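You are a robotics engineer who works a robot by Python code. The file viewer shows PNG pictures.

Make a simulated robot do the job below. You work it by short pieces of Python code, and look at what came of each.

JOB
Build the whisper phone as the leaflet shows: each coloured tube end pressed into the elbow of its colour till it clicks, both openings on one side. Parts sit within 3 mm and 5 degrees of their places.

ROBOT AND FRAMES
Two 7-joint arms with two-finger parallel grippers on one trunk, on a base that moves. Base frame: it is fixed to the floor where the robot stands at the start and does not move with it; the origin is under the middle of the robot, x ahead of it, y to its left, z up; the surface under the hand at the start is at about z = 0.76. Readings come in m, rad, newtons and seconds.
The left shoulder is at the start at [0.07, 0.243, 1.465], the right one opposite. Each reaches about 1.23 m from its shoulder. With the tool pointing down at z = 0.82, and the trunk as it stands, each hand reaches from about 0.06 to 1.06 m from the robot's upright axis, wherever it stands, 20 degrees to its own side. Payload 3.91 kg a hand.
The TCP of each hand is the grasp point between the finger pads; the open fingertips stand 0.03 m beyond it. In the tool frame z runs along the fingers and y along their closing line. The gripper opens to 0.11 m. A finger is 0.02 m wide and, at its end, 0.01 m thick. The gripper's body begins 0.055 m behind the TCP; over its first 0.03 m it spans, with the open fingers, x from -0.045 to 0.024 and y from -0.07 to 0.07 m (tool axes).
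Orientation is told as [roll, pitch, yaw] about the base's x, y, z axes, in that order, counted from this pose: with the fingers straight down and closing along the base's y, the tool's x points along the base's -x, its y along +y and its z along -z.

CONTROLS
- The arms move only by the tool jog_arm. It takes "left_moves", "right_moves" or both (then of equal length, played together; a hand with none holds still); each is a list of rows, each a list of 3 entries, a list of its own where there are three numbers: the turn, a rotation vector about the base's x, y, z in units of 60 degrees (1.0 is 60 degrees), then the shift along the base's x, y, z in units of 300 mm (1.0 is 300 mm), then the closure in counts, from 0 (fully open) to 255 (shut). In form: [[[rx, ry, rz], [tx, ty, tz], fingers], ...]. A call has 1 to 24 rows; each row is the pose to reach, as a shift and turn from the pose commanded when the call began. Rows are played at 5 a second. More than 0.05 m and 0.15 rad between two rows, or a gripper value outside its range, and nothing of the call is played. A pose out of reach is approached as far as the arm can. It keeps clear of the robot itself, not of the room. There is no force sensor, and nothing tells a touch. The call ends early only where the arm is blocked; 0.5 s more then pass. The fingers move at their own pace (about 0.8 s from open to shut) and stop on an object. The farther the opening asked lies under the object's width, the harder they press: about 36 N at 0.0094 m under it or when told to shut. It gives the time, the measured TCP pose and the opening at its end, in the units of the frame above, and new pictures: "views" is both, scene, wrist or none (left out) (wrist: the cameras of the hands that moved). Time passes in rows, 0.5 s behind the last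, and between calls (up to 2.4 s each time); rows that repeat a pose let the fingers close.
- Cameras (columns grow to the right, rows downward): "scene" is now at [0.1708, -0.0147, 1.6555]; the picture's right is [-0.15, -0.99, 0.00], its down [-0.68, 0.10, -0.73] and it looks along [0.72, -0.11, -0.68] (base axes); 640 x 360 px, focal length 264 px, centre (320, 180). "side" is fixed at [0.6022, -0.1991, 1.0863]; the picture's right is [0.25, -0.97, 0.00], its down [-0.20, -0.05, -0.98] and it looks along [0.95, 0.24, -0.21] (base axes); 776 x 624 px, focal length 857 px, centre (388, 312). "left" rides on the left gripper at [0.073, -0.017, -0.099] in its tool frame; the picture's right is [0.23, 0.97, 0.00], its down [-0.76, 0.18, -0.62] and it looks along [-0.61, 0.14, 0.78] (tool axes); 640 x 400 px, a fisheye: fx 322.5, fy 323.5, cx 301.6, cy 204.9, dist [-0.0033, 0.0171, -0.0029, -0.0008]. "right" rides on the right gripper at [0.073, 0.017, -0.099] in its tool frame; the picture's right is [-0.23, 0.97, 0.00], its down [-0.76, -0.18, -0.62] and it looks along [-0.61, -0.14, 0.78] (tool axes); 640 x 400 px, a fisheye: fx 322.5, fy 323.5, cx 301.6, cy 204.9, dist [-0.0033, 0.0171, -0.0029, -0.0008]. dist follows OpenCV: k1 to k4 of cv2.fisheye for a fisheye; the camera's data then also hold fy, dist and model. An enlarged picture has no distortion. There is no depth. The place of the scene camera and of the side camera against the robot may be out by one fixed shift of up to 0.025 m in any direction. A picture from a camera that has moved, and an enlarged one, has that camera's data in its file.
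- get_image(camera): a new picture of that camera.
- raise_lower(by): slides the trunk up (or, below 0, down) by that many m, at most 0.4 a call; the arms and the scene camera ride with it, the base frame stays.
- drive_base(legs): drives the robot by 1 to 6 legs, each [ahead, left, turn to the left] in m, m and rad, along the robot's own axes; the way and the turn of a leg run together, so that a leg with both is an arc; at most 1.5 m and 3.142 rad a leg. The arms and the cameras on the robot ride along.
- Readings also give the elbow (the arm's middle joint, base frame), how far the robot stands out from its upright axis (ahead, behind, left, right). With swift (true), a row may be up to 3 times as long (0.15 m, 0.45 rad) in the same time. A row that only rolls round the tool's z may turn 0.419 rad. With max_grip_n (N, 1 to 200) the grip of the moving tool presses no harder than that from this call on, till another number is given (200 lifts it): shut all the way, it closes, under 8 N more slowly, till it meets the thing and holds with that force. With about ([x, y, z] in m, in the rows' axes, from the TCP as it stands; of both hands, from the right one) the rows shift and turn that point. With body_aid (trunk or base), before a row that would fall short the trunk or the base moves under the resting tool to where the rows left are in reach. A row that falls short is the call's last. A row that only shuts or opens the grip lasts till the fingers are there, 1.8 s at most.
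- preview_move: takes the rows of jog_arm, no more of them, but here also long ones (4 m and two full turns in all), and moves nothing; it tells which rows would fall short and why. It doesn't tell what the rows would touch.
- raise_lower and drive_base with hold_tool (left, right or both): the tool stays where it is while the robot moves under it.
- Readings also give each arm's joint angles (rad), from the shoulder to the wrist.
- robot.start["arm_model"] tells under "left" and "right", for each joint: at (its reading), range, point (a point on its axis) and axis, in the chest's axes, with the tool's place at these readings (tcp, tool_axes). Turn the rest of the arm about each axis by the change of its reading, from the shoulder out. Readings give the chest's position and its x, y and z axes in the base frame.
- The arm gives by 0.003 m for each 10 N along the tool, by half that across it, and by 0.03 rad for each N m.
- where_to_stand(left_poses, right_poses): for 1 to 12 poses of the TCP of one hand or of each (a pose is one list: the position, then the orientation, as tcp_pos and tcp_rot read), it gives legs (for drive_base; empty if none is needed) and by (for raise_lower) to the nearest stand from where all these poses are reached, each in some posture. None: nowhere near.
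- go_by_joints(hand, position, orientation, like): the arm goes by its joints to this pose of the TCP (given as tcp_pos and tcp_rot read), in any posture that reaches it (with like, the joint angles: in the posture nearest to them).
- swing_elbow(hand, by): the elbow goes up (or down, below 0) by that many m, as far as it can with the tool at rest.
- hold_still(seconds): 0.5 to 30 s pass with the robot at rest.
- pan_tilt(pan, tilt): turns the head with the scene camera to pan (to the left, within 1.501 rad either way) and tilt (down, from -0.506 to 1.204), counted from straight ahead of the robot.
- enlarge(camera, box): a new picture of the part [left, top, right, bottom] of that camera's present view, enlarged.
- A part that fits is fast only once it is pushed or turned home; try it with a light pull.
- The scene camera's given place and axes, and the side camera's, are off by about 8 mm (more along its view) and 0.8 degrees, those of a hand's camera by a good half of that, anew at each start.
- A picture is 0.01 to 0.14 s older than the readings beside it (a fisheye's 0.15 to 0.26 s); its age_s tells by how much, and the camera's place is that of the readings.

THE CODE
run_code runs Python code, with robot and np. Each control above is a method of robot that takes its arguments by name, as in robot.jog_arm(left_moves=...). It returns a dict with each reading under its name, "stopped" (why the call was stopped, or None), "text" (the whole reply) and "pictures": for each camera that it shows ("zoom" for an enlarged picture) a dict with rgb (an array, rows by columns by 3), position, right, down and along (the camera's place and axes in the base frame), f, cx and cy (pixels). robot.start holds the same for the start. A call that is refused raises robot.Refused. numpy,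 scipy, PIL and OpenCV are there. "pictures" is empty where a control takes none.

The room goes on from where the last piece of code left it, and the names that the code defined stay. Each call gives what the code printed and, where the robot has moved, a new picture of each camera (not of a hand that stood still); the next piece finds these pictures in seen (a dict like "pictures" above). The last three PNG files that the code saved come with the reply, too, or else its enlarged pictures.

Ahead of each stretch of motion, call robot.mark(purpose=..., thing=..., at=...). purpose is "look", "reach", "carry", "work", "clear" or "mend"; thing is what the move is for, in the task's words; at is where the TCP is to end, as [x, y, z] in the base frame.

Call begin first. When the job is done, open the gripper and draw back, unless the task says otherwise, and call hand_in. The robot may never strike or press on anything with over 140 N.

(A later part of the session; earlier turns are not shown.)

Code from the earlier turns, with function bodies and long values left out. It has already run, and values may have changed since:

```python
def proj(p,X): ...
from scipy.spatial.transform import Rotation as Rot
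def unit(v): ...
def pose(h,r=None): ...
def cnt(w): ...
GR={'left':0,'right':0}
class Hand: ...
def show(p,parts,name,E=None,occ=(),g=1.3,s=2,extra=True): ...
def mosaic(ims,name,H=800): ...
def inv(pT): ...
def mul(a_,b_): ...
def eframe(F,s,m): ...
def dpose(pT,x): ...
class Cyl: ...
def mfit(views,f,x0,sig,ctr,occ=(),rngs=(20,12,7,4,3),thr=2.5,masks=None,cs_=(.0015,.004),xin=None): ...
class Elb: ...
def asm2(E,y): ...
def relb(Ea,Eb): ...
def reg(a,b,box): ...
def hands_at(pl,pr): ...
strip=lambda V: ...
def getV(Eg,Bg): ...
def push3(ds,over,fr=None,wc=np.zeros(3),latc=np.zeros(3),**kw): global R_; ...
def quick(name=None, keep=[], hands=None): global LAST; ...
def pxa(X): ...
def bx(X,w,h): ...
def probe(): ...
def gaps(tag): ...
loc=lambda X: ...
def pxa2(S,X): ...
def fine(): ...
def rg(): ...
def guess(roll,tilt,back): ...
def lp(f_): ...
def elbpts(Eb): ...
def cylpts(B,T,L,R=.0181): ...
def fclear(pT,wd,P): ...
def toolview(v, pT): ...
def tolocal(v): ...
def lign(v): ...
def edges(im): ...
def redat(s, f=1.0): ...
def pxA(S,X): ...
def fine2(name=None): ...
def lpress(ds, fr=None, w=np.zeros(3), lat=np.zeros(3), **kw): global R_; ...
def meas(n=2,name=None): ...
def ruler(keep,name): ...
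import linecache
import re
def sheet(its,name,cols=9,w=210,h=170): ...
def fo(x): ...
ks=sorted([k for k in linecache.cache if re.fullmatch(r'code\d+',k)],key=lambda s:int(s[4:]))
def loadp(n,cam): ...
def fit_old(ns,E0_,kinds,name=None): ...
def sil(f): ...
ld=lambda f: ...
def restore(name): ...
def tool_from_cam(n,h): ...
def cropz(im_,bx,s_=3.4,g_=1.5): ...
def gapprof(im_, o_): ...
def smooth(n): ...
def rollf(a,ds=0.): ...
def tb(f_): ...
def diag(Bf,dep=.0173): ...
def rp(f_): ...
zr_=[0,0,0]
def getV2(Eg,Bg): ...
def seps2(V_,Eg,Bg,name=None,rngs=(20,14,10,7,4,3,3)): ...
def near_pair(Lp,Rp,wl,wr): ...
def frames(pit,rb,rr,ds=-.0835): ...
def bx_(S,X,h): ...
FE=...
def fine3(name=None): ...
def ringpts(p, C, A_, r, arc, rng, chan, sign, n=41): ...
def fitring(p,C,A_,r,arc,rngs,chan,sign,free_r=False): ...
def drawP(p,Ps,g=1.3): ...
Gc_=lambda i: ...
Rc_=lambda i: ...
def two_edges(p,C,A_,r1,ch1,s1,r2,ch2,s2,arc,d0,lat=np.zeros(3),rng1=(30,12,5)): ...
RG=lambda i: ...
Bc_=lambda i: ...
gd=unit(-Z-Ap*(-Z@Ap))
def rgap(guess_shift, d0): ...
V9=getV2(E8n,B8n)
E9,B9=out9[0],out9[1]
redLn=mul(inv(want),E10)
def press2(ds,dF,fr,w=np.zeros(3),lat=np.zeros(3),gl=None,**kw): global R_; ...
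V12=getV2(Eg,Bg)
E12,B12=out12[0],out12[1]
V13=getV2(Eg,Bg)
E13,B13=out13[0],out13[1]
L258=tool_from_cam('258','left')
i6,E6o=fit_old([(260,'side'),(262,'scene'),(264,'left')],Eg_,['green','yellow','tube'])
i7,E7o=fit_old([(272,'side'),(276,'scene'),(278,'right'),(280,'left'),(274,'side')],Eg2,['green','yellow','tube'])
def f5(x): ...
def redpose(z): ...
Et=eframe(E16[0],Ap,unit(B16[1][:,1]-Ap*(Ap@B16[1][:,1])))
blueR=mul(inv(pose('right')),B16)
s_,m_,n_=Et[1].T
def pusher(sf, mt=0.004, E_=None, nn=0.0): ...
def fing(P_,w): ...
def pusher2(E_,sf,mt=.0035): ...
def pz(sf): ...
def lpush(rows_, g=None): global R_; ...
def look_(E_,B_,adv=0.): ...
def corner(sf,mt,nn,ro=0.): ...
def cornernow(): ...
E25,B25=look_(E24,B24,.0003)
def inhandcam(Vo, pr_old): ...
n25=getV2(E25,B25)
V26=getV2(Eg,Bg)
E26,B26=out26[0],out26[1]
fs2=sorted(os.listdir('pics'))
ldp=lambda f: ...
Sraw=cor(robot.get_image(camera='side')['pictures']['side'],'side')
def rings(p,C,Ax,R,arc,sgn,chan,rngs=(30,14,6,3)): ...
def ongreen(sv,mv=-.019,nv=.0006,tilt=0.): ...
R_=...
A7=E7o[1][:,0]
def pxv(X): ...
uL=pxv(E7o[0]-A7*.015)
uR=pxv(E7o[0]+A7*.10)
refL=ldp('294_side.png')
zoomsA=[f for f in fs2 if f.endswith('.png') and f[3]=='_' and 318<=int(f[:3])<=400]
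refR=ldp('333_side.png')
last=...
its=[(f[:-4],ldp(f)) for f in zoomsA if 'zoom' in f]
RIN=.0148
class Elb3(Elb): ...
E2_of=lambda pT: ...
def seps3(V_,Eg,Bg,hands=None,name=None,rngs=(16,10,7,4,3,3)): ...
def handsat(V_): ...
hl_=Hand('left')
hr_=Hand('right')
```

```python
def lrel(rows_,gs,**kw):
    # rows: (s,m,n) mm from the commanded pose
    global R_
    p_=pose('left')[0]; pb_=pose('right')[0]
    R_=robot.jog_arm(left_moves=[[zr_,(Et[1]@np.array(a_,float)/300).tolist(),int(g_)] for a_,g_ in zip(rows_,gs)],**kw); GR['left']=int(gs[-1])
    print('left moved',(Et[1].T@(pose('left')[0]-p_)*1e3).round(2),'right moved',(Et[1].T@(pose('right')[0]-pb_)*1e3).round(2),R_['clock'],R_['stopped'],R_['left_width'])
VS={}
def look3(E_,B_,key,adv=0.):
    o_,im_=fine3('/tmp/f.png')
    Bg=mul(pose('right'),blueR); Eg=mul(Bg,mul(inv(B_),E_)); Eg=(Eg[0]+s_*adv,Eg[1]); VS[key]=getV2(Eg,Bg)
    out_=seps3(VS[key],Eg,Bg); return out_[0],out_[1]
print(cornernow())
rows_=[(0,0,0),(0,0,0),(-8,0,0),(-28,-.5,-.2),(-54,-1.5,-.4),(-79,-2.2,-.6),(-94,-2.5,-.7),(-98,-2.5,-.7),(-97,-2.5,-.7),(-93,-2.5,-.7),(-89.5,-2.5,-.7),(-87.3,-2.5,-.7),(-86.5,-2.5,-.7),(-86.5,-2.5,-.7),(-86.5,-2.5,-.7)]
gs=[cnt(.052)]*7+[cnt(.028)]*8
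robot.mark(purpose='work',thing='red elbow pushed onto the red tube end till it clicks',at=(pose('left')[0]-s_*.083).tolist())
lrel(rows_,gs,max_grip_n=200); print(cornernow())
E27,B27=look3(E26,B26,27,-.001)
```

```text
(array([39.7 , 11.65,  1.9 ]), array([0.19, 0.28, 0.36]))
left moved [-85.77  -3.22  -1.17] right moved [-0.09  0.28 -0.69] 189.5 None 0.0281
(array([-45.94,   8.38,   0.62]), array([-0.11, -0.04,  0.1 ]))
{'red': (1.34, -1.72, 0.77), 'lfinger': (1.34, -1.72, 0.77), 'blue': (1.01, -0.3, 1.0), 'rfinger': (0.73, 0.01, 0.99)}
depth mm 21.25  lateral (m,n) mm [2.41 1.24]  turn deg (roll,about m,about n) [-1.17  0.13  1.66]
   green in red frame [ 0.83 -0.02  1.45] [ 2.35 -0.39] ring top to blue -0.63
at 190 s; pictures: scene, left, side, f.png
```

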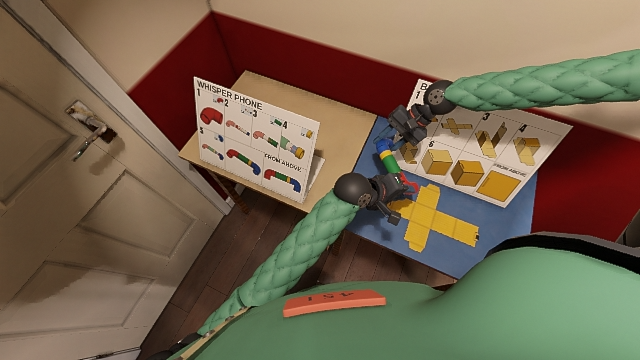

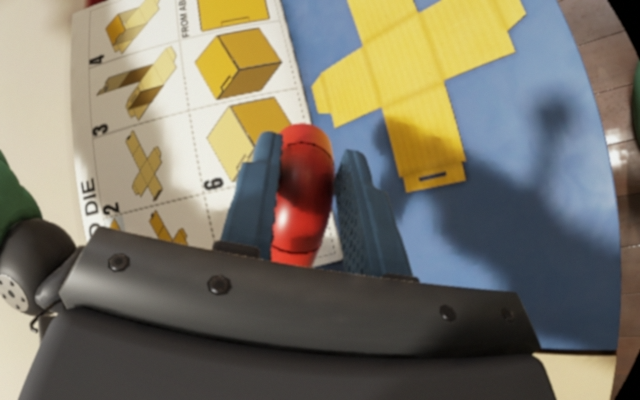

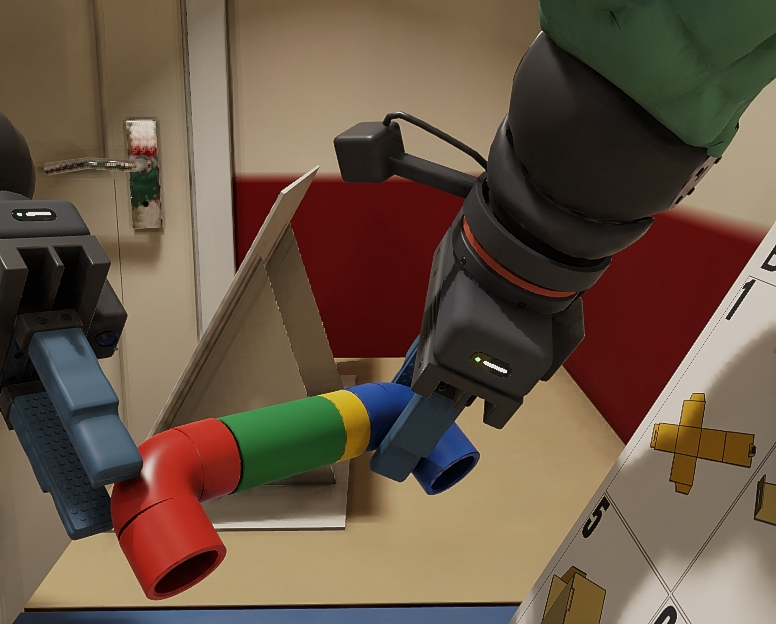

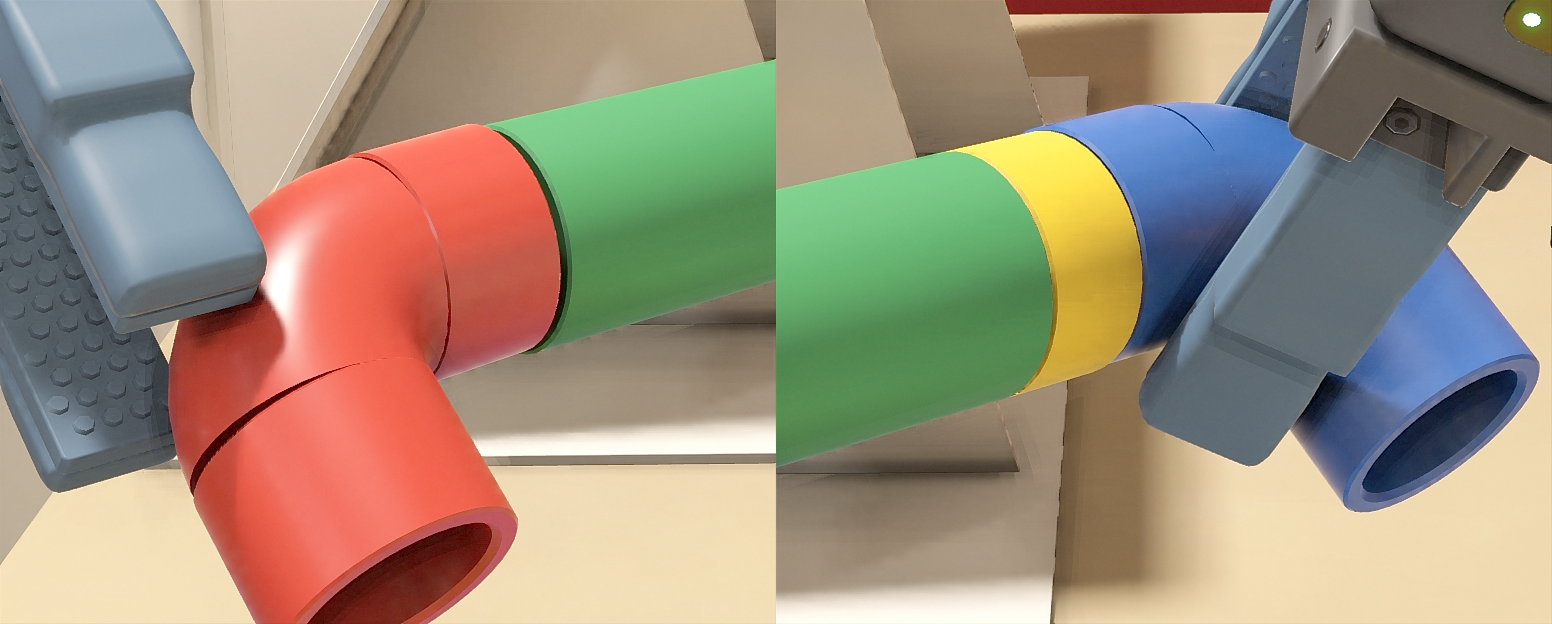

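```python
rows_=[(-2.5,0,0),(-3,0,0),(1,.3,0),(14,1,0),(30,1.5,0),(39,1.7,0),(41,1.7,0),(41,1.7,0),(41,1.7,0),(41,1.7,0)]
gs=[cnt(.028)]+[cnt(.05)]*7+[255]*2
robot.mark(purpose='mend',thing='red elbow (gripped to take the blue elbow off again)',at=(pose('left')[0]+s_*.041).tolist())
lrel(rows_,gs); print(cornernow())
E28,B28=look3(E27,B27,28,-.0005)
print('red in left',mul(inv(pose('left')),E28)[0]*1e3)
```

```text
left moved [40.19  2.14 -1.3 ] right moved [ 0.07 -0.58  0.29] 192.5 None 0.0348
(array([-5.79, 10.53, -0.64]), array([0.07, 0.23, 0.18]))
{'red': (-1.65, -1.36, 0.78), 'lfinger': (-1.65, -1.36, 0.78), 'blue': (0.11, -0.15, 1.0), 'rfinger': (0.01, 0.01, 1.0)}
depth mm 20.10  lateral (m,n) mm [0.48 1.4 ]  turn deg (roll,about m,about n) [-5.02  0.12  0.49]
   green in red frame [1.96 0.24 0.64] [0.44 0.87] ring top to blue -0.65
red in left [-16.8532   0.4075  19.603 ]
at 193 s; pictures: scene, left, side, f.png
```

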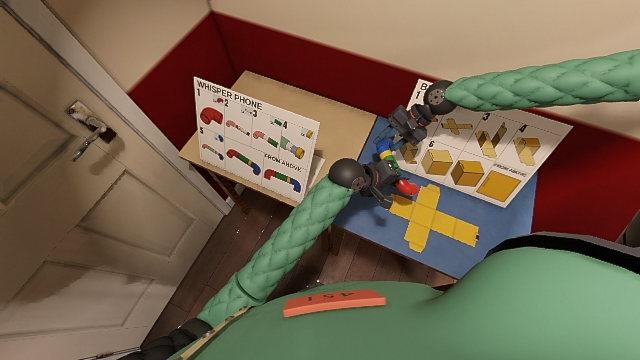

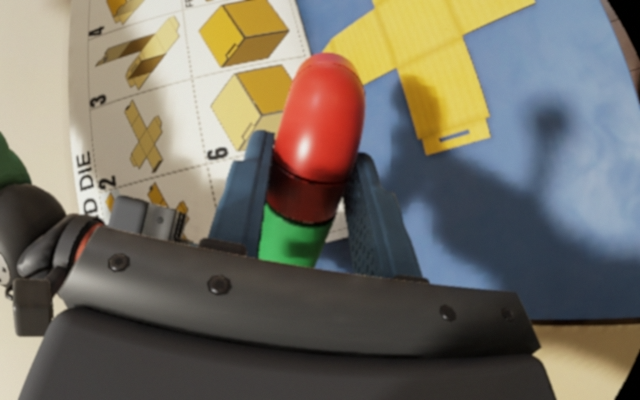

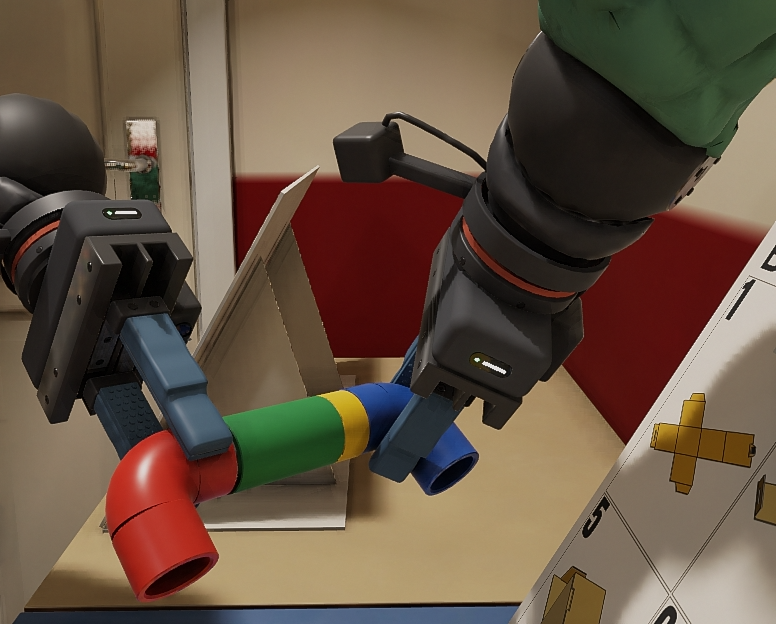

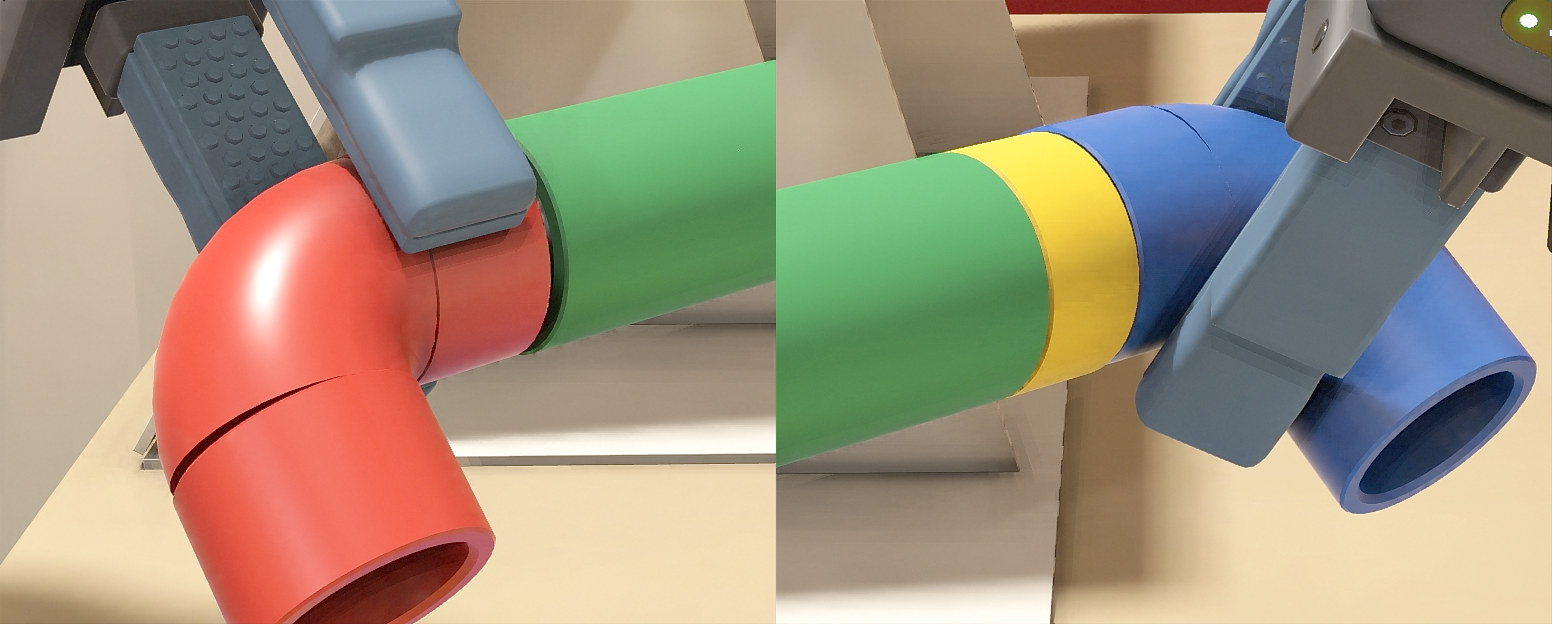

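```python
redL=mul(inv(pose('left')),E28); blueR=mul(inv(pose('right')),B28)
def lturn(rows_,c_=None,**kw):
    # rows: (s,m,n mm, roll, about m, about n deg) of the red elbow about its socket centre, from the commanded pose
    global R_
    p_,T_=pose('left'); E_=mul((p_,T_),redL); c_=E_[0]-E_[1][:,0]*.009 if c_ is None else c_; rr_=[]; pb_=pose('right')[0]
    for a_ in rows_:
        w_=Et[1]@np.radians(a_[3:6]); sh_=Et[1]@np.array(a_[:3])*1e-3+Rot.from_rotvec(w_).apply(p_-c_)-(p_-c_)
        rr_.append([(w_/(np.pi/3)).tolist(),(sh_/.3).tolist(),GR['left']])
    R_=robot.jog_arm(left_moves=rr_,**kw)
    print('left moved',(Et[1].T@(pose('left')[0]-p_)*1e3).round(2),np.degrees(Et[1].T@Rot.from_matrix(pose('left')[1]@T_.T).as_rotvec()).round(2),'right moved',(Et[1].T@(pose('right')[0]-pb_)*1e3).round(2),R_['clock'],R_['stopped'],R_['left_width'])
robot.mark(purpose='mend',thing='blue elbow drawn off the tube again',at=(pose('left')[0]-s_*.008).tolist())
lturn([(0,0,0,-3,1,0),(0,0,0,-5,2.8,0),(0,0,0,-5,4.4,0),(-1,0,0,-5,4.8,.1),(-3.5,0,0,-5,4.8,.3),(-6,0,0,-5,4.8,.6),(-7.5,0,0,-5,4.8,.8),(-7.5,0,0,-5,4.8,.8),(-7.5,0,0,-5,4.8,.8)])
o_,im_=fine3('/tmp/f.png')
Eg=mul(pose('left'),redL); Bg=mul(pose('right'),blueR); VS[29]=getV2(Eg,Bg); o29=seps3(VS[29],Eg,Bg); E29,B29=o29[:2]
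print('red in left',mul(inv(pose('left')),E29)[0]*1e3)
```

```text
left moved [-2.07 -0.12  4.29] [-4.95  4.34  0.38] right moved [-3.79  0.04  0.81] 194.4 None 0.0348
{'red': (-32.01, -33.45, 0.75), 'lfinger': (-32.01, -33.45, 0.75), 'blue': (-3.49, 0.31, 1.0), 'rfinger': (-3.38, 0.48, 0.97)}
depth mm 19.67  lateral (m,n) mm [0.24 6.71]  turn deg (roll,about m,about n) [-0.12 -3.97  0.15]
   green in red frame [2.43 0.3  1.21] [0.18 4.49] ring top to blue -0.57
red in left [-14.9849  -0.3061  19.4867]
at 194 s; pictures: scene, left, side, f.png
```

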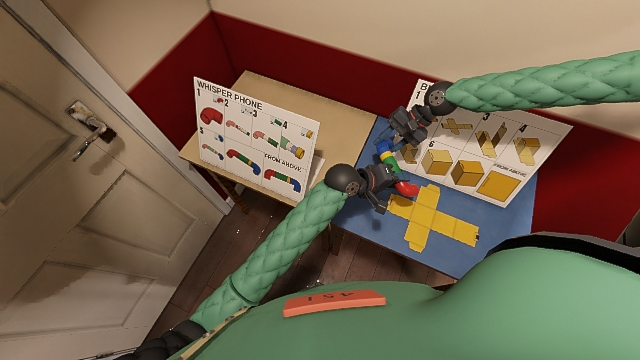

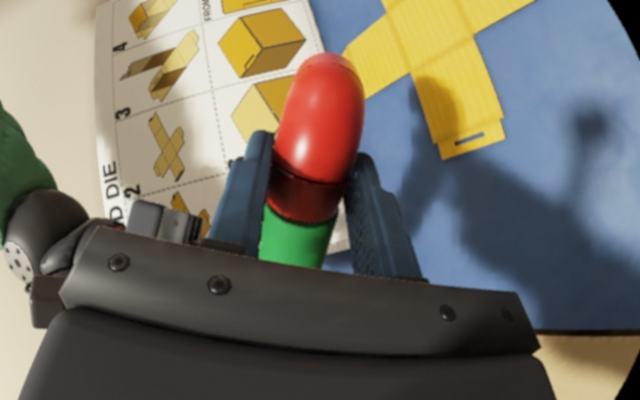

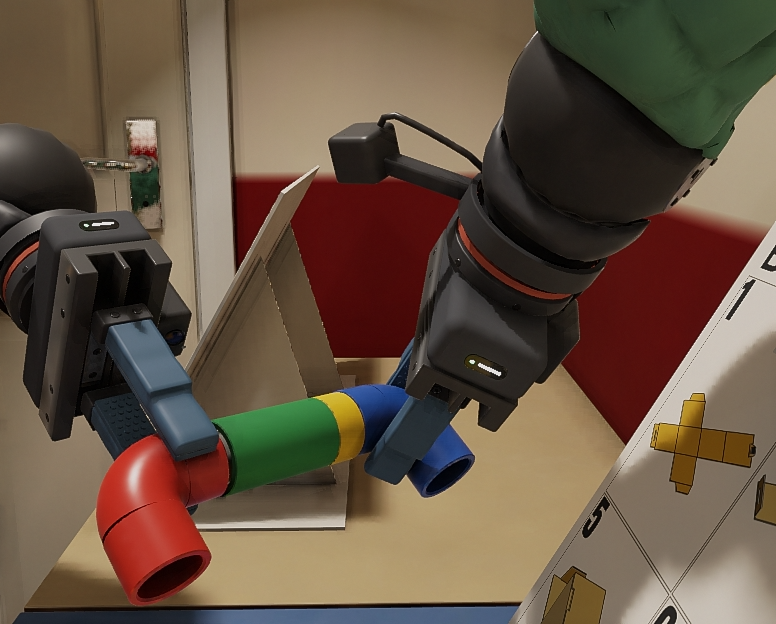

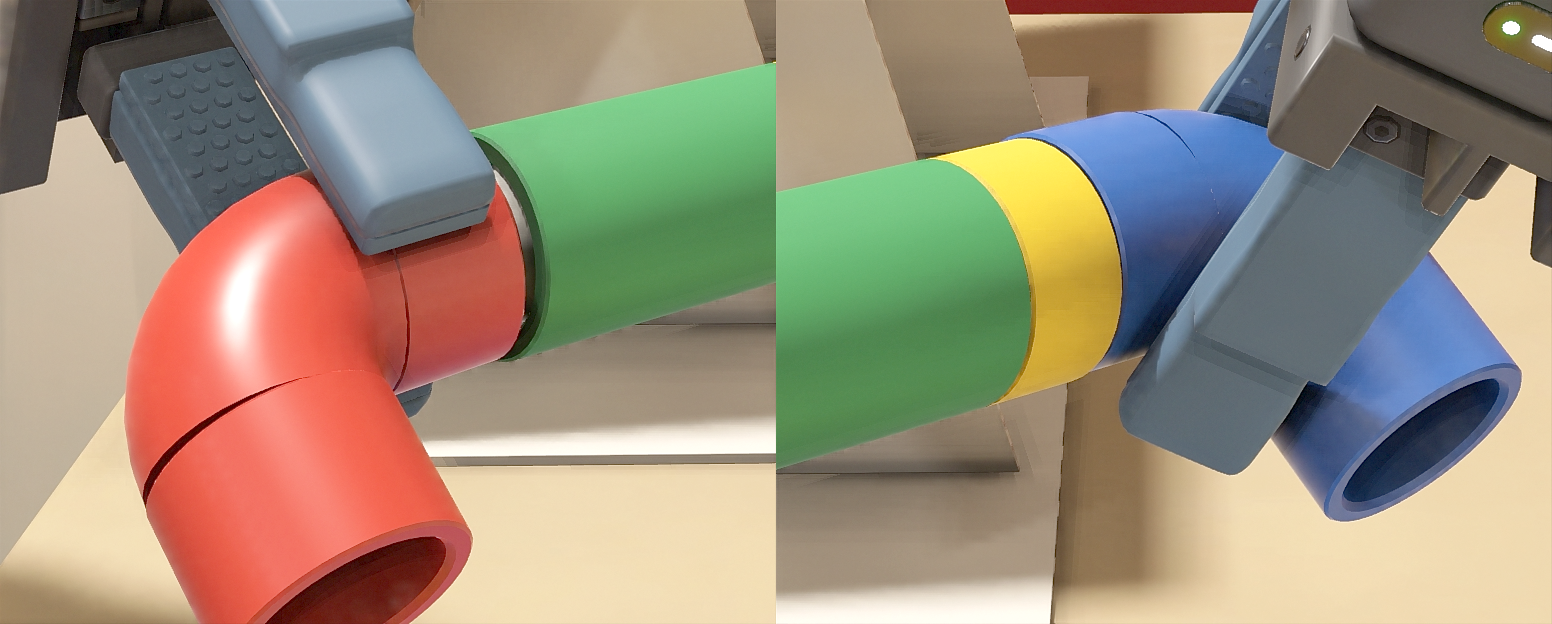

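```python
def oldviews(ns):
    out=[]
    for n,c in ns: out.append(loadp(n,c))
    return out
print([f for f in fs2 if f.endswith('.png') and f[3]=='_' and 310<=int(f[:3])<=332])
def oldfit(ns,nL,nR,name=None):
    V_=oldviews(ns); L_=tool_from_cam(nL,'left'); Eg=mul(L_,mul(inv(L258),E6o)); Bg=eframe(Eg[0]+Eg[1][:,0]*.081,-Eg[1][:,0],Eg[1][:,1])
    hl_=Hand('left'); hl_.p,hl_.T=L_; hl_.w=.0347; hr_=Hand('right'); hr_.p,hr_.T=tool_from_cam(nR,'right'); hr_.w=.0347
    o_=seps3(V_,Eg,Bg,[hl_,hr_],None,(24,16,10,7,4,3,3))
    if name: mosaic([show(o_[2][i],o_[3],None,None,[hl_,hr_],s=1) for i in(0,1)],name,700)
    return o_
try:
    o_=oldfit([(314,'side'),(316,'side'),(318,'scene'),(320,'right'),(322,'left'),(325,'side'),(327,'side'),(329,'right')],'323','323','/tmp/a.png')
except Exception as e: print('ERR',e)
```

```text
['310_zoom.png', '311_left.png', '311_right.png', '311_scene.png', '311_side.png', '313_side.png', '314_zoom.png', '315_side.png', '316_zoom.png', '317_scene.png', '318_zoom.png', '319_right.png', '320_zoom.png', '321_left.png', '322_zoom.png', '323_left.png', '323_right.png', '323_scene.png', '323_side.png', '324_side.png', '325_zoom.png', '326_side.png', '327_zoom.png', '328_right.png', '329_zoom.png', '331_side.png', '332_zoom.png']
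depth mm 20.81  lateral (m,n) mm [0.22 0.93]  turn deg (roll,about m,about n) [-1.62  0.5  -0.03]
   green in red frame [-0.01  0.24  1.32] [0.25 0.08] ring top to blue 0.58
at 194 s; pictures: a.png
```

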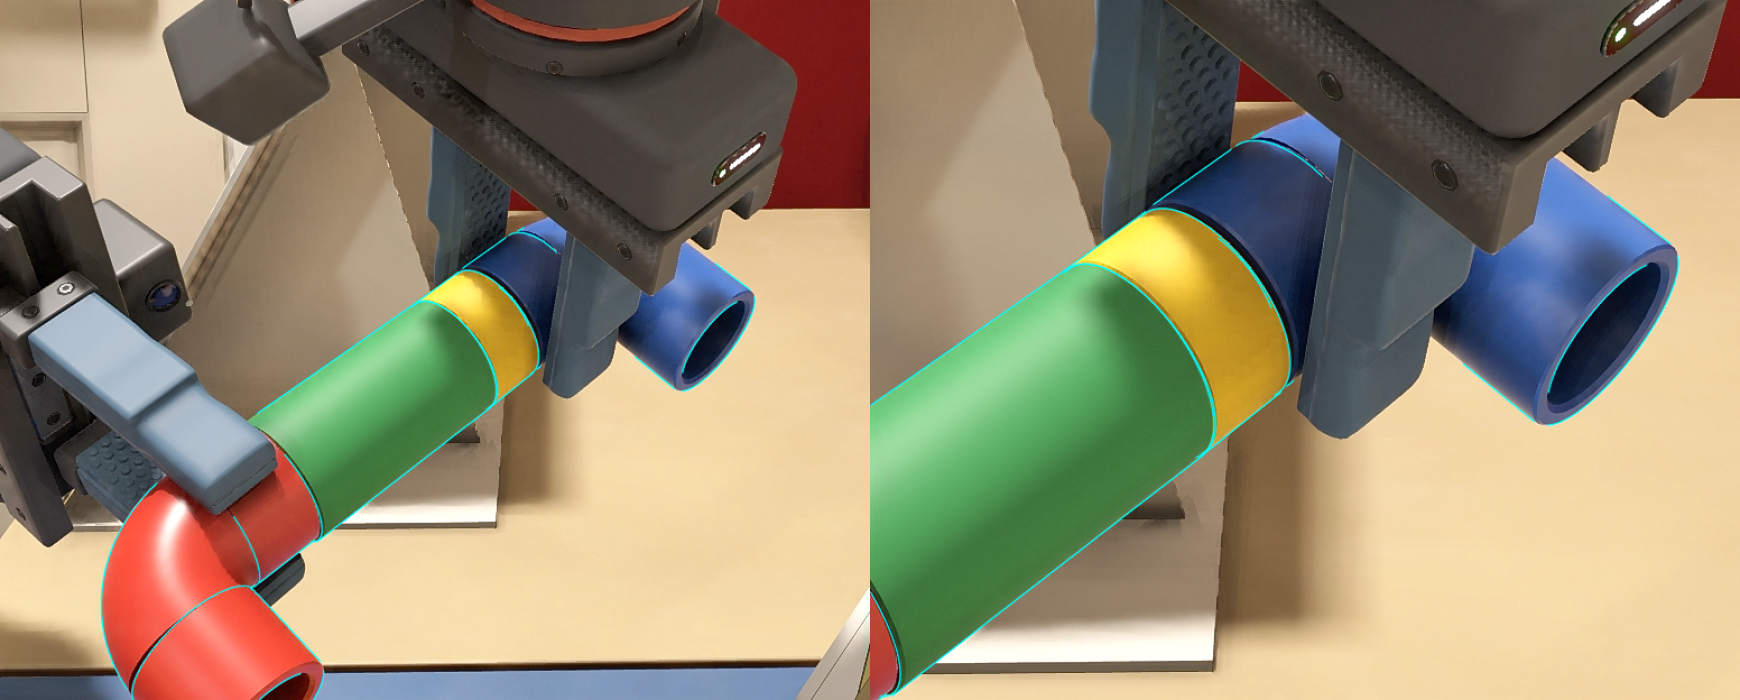

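```python
lturn([(-1.5,0,0,0,.1,.15),(-3,0,0,0,.2,.3),(-4,0,0,0,.3,.4),(-4,0,0,0,.3,.4),(-4,0,0,0,.3,.4)])
FE['lfinger']=FE['rfinger']; FE['red']=FE['rfinger']
o_,im_=fine3('/tmp/f.png')
Eg=mul(pose('left'),mul(inv(pose('left')),E29)); Eg=(E29[0]-s_*.002,E29[1]); Bg=mul(pose('right'),blueR); VS[30]=getV2(Eg,Bg); o30=seps3(VS[30],Eg,Bg); E30,B30=o30[:2]
print('red in left',mul(inv(pose('left')),E30)[0]*1e3,'blue in right',mul(inv(pose('right')),B30)[0]*1e3)
```

```text
left moved [-7.85 -0.58 -2.21] [-0.03  0.5   0.49] right moved [ 3.1   1.38 -1.8 ] 195.5 None 0.0348
{'red': (-0.04, -0.42, 1.0), 'lfinger': (-0.04, -0.42, 1.0), 'blue': (0.22, -0.57, 1.0), 'rfinger': (-0.04, -0.42, 1.0)}
depth mm 8.92  lateral (m,n) mm [-1.13  8.04]  turn deg (roll,about m,about n) [-0.07 -5.03 -0.17]
   green in red frame [12.72  0.19  2.11] [-0.65  4.53] ring top to blue -0.58
red in left [-15.5364   1.4654  20.7739] blue in right [ 30.0858 -14.4767  19.3012]
at 196 s; pictures: scene, left, side, f.png
```

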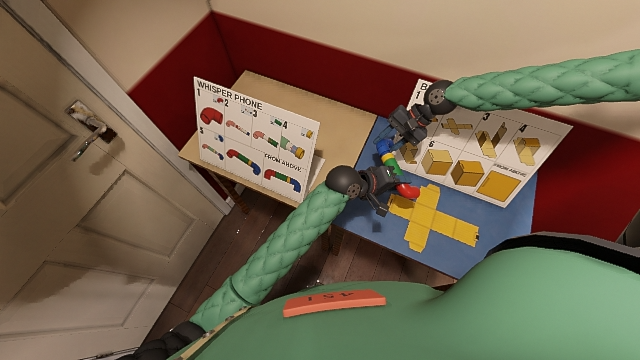

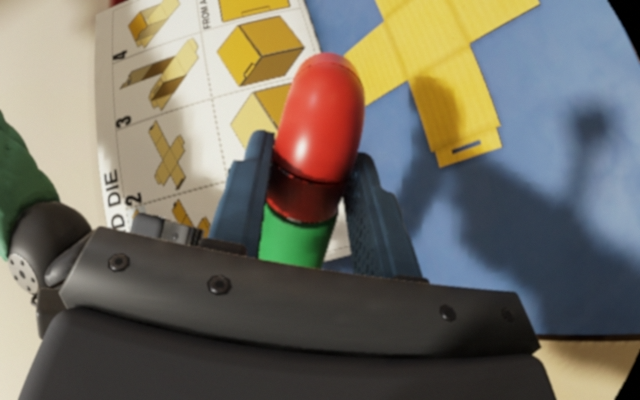

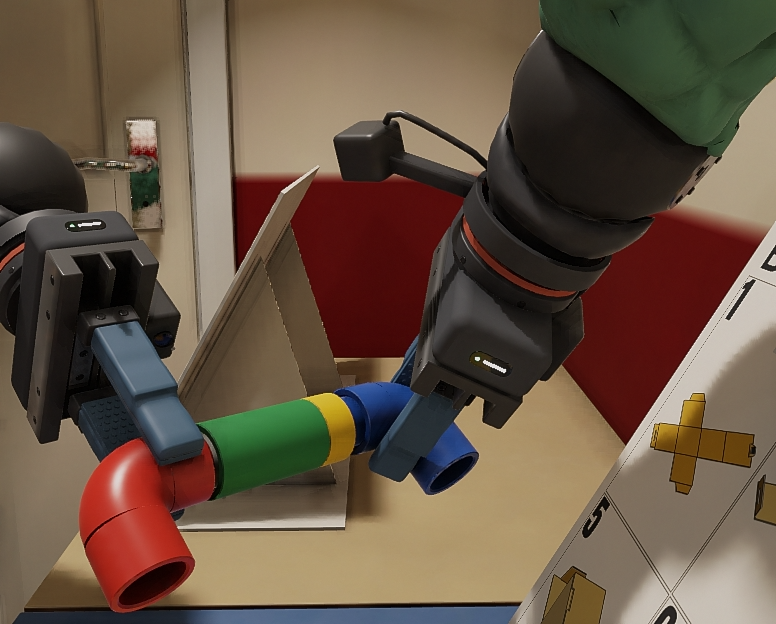

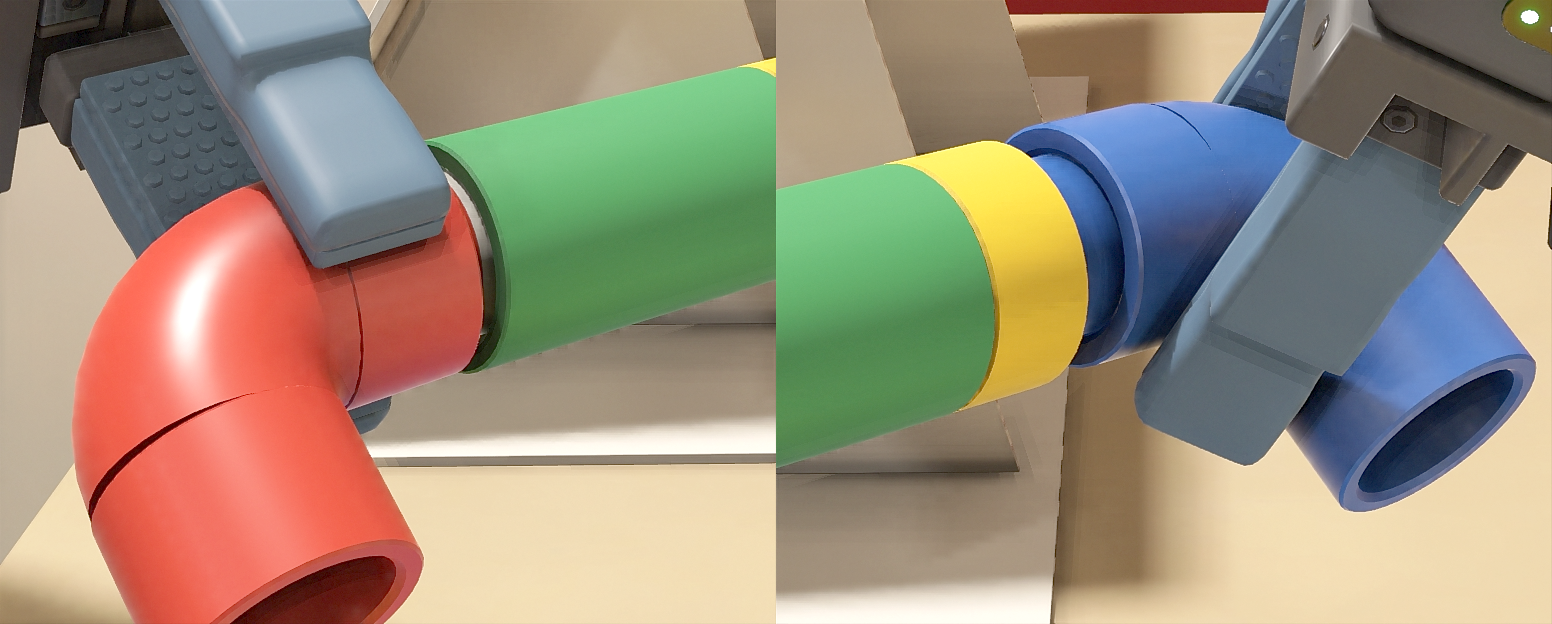

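```python
def seps4(V_,Eg,Bg,gap,name=None,rngs=(20,14,10,7,4,3,3),tube=True,dirv=None,hands=None):
    # gap: red rim to green sleeve
    A_=unit(Bg[0]-Eg[0]) if dirv is None else dirv; c_=Eg[0]+A_*.04+Eg[1][:,1]*.012; T_=np.c_[A_,Eg[1][:,1:]]; hands=hands or [Hand('left'),Hand('right')]; sag=gd*.0006
    def f_(x):
        G=dpose((Eg[0]+A_*gap+sag,T_),x[12:18]); Y=dpose((Eg[0]+A_*(gap+.0628)+sag,T_),x[18:24]); Tu=dpose((Eg[0]+A_*(gap-.0209),T_),x[24:30])
        return [E2_of(dpose(Eg,x[:6])),Cyl(G[0],G[1][:,0],'green'),Cyl(Y[0],Y[1][:,0],'yellow'),E2_of(dpose(Bg,x[6:12]))]+([Cyl(Tu[0],Tu[1][:,0],'tube')] if tube else [])
    import io,contextlib
    with contextlib.redirect_stdout(io.StringIO()):
        x,VV_,E_,cov,_=mfit(V_,f_,np.zeros(30),([.003]*3+[.04]*3)*2+([.002]*3+[.02]*3)*2+[.0005]*3+[.02]*3,c_,hands,cs_=(.002,.003),rngs=rngs)
    E1=dpose(Eg,x[:6]); B1=dpose(Bg,x[6:12]); P=f_(x); relb(E1,B1); Bf=eframe(B1[0],-B1[1][:,0],B1[1][:,1])
    line=unit(B1[0]-E1[0])
    print('   green: in red',(E1[1].T@(P[1].B-E1[0])*1e3).round(2),'dir',np.degrees(E1[1].T@P[1].a)[1:].round(2),'dir in blue',np.degrees(Bf[1].T@P[1].a)[1:].round(2),'ring top to blue',round((B1[0]-P[2].B-P[2].a*P[2].L)@A_*1e3,2))
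    if tube: print('   tube: base in red',(E1[1].T@(P[4].B-E1[0])*1e3).round(2),'dir',np.degrees(E1[1].T@P[4].a)[1:].round(2),'tip in blue',(Bf[1].T@(P[4].B+P[4].a*P[4].L-B1[0])*1e3).round(2))
    print('   in Et: red',(Et[1].T@(E1[0]-Et[0])*1e3).round(2),np.degrees(Et[1].T@Rot.from_matrix(E1[1]@Et[1].T).as_rotvec()).round(2),'blue',(Et[1].T@(B1[0]-Et[0])*1e3).round(2),np.degrees(Et[1].T@Rot.from_matrix(Bf[1]@Et[1].T).as_rotvec()).round(2))
    if name: mosaic([show(VV_[i],P,None,E_[i],hands,s=1) for i in(0,3)],name,800)
    return E1,B1,VV_,P
o30=seps4(VS[30],E30,B30,.0027,'/tmp/a.png'); E30,B30=o30[:2]
```

```text
depth mm 9.80  lateral (m,n) mm [-0.93  9.64]  turn deg (roll,about m,about n) [ 0.08 -5.36 -0.21]
   green: in red [2.78 0.22 1.84] dir [-0.32  5.27] dir in blue [-0.11 -0.08] ring top to blue 8.99
   tube: base in red [-17.88  -0.29  -0.63] dir [-0.25  5.15] tip in blue [10.88  0.15 -0.45]
   in Et: red [-11.21   1.16  -1.18] [-0.87  5.95  0.06] blue [80.56  0.41 -1.03] [-0.8   0.58 -0.11]
at 196 s; pictures: a.png
```

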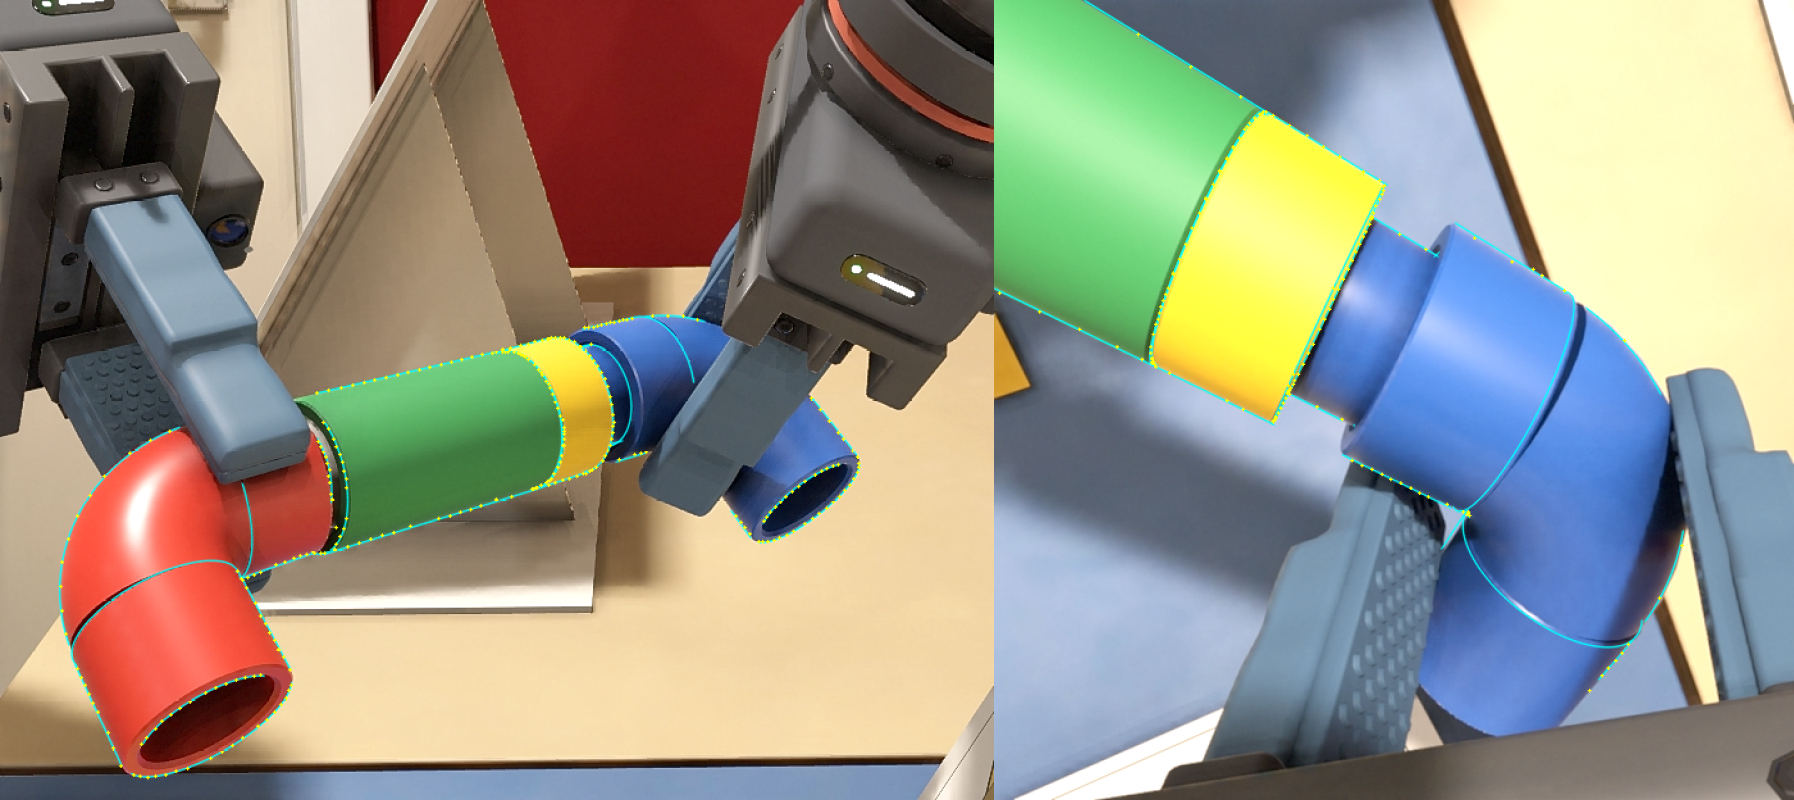

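```python
redL=mul(inv(pose('left')),E30); blueR=mul(inv(pose('right')),B30)
def both(Lr_,Rr_,gl=None,gr=None,**kw):
    # rows (s,m,n mm, roll, about m, about n deg) about each elbow's socket centre, from the commanded poses
    global R_
    a_={}; old={h:pose(h) for h in('left','right')}
    for h,rows_,rel_,g_ in(('left',Lr_,redL,gl),('right',Rr_,blueR,gr)):
        if rows_ is None: continue
        p_,T_=old[h]; E_=mul((p_,T_),rel_); c_=E_[0]-E_[1][:,0]*.009; rr_=[]
        for i_,x_ in enumerate(rows_):
            w_=Et[1]@np.radians(x_[3:6]); sh_=Et[1]@np.array(x_[:3])*1e-3+Rot.from_rotvec(w_).apply(p_-c_)-(p_-c_)
            rr_.append([(w_/(np.pi/3)).tolist(),(sh_/.3).tolist(),int(GR[h] if g_ is None else g_[i_])])
        a_[h+'_moves']=rr_; GR[h]=rr_[-1][2]
    R_=robot.jog_arm(**a_,**kw)
    for h in old: print(h,'moved',(Et[1].T@(pose(h)[0]-old[h][0])*1e3).round(2),np.degrees(Et[1].T@Rot.from_matrix(pose(h)[1]@old[h][1].T).as_rotvec()).round(2),R_[h+'_width'],end='  ')
    print(R_['clock'],R_['stopped'])
def look4(key,gap,name=None,tube=False):
    o_,im_=fine3('/tmp/f.png'); Eg=mul(pose('left'),redL); Bg=mul(pose('right'),blueR); VS[key]=getV2(Eg,Bg)
    return seps4(VS[key],Eg,Bg,gap,name,tube=tube)[:2]
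Lr_=[(0,-.3,0,0,-2.5,0),(0,-.6,0,0,-5,-.2),(1,-.6,0,0,-6.1,-.2),(3.5,-.6,0,0,-6.1,-.2),(5.5,-.6,0,0,-6.1,-.2),(5.5,-.6,0,0,-6.1,-.2),(5.5,-.6,0,0,-6.1,-.2),(6.8,-.6,0,0,-6.1,-.2),(8,-.6,0,0,-6.1,-.2),(8,-.6,0,0,-6.1,-.2),(8,-.6,0,0,-6.1,-.2)]
Rr_=[(0,0,0,0,a_,0) for a_ in(0,0,0,-.5,-2.5,-4.8,-6,-6,-6,-6,-6)]
robot.mark(purpose='work',thing='red tube end pressed into the red elbow till it clicks',at=(pose('left')[0]+s_*.012).tolist())
both(Lr_,Rr_)
E31,B31=look4(31,.002)
```

```text
left moved [ 7.13  1.01 -0.28] [-0.04 -5.64  0.12] 0.0348  right moved [ 2.75 -0.42  4.97] [ 0.16 -5.37  0.23] 0.0414  197.8 None
{'red': (-1.26, 0.96, 0.95), 'lfinger': (-1.26, 0.96, 0.95), 'blue': (-3.0, 2.31, 0.99), 'rfinger': (-1.26, 0.96, 0.95)}
depth mm 14.80  lateral (m,n) mm [-1.22  0.02]  turn deg (roll,about m,about n) [ 0.22 -4.65  0.01]
   green: in red [2.24 0.14 0.66] dir [-0.55  0.4 ] dir in blue [-0.57 -4.24] ring top to blue 4.34
   in Et: red [-3.96  1.23  0.34] [-0.77 -0.01  0.1 ] blue [82.3   0.16  0.39] [-0.54 -4.66  0.14]
at 198 s; pictures: scene, right, left, side, f.png
```

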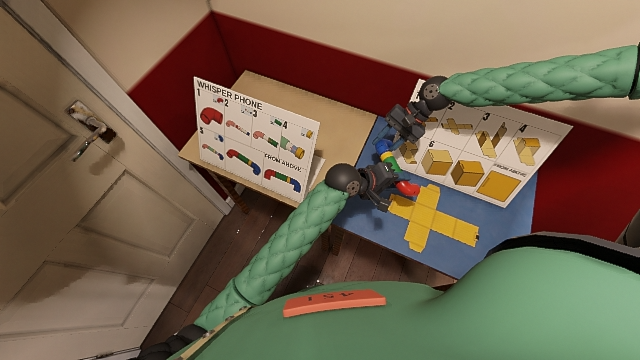

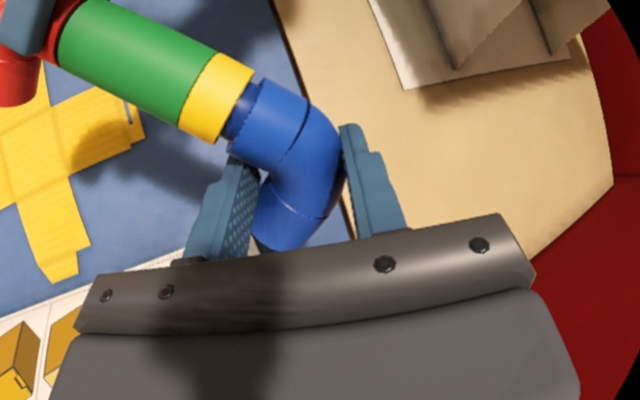

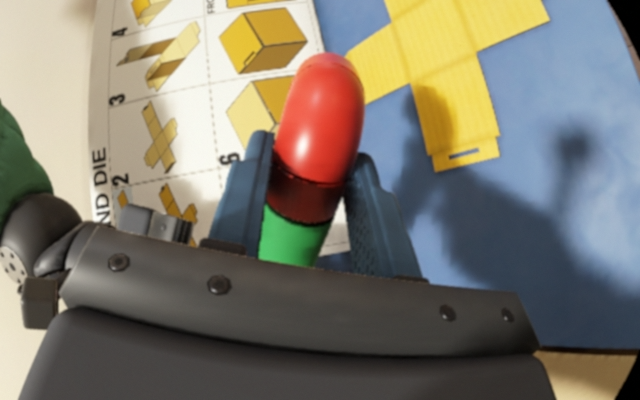

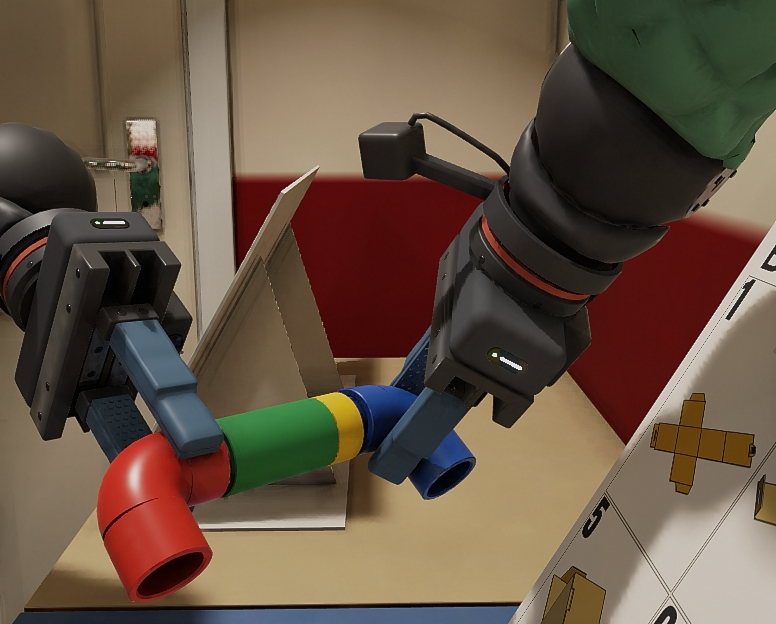

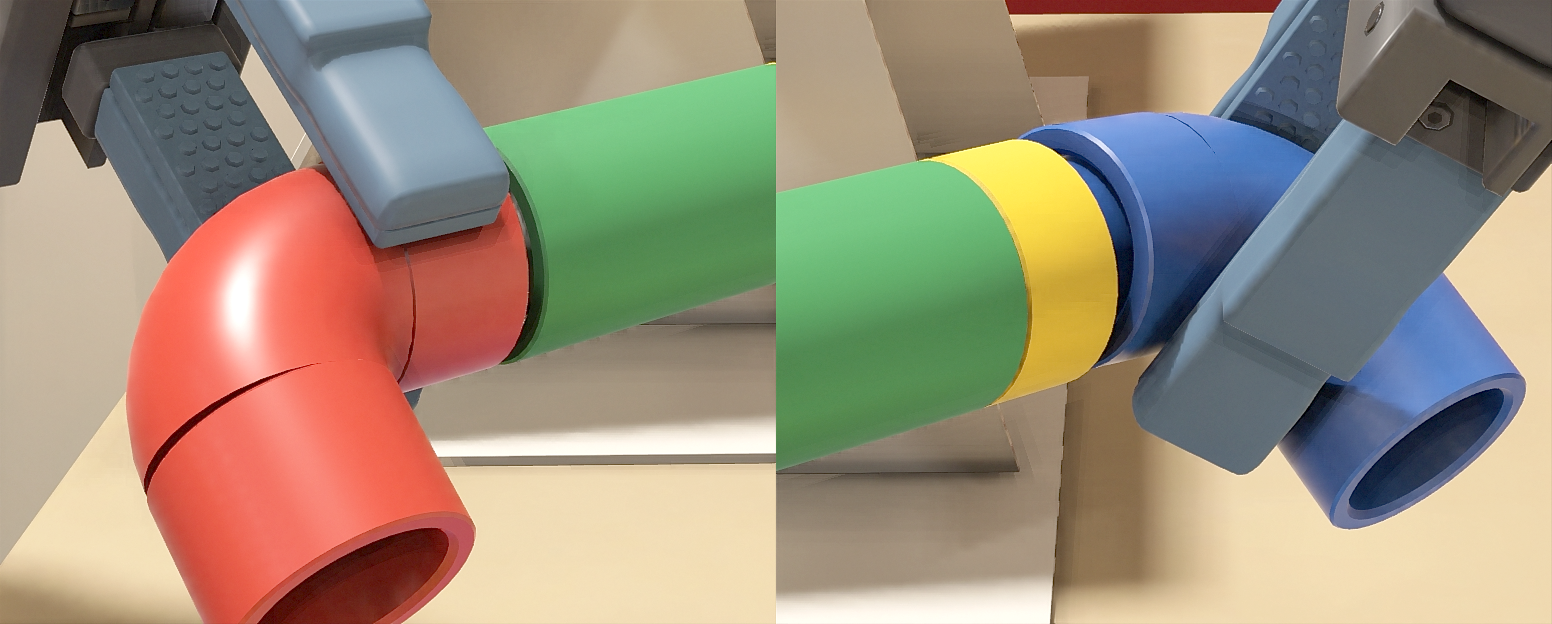

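```python
redL=mul(inv(pose('left')),E31); blueR=mul(inv(pose('right')),B31)
both([(.9,-.3,0,0,0,-.1),(1.8,-.5,0,0,0,-.2),(2.4,-.5,0,0,0,-.3),(2.4,-.5,0,0,0,-.3),(2.4,-.5,0,0,0,-.3)],None)
E32,B32=look4(32,.0012)
```

```text
left moved [ 0.85 -0.21 -0.76] [-0.11 -0.   -0.  ] 0.0348  right moved [ 0.42 -0.23  0.14] [-0.07  0.14  0.04] 0.0414  198.9 None
{'red': (-1.13, 0.79, 0.95), 'lfinger': (-1.13, 0.79, 0.95), 'blue': (-2.9, 2.15, 0.99), 'rfinger': (-1.13, 0.79, 0.95)}
depth mm 16.15  lateral (m,n) mm [-0.4  -0.41]  turn deg (roll,about m,about n) [ 0.05 -4.3   0.26]
   green: in red [1.13 0.21 0.5 ] dir [-0.04  0.22] dir in blue [-0.3  -4.08] ring top to blue 4.07
   in Et: red [-2.41  0.44  0.29] [-0.61 -0.34 -0.07] blue [82.5  -0.06  0.39] [-0.57 -4.63  0.21]
at 199 s; pictures: scene, side, f.png
```

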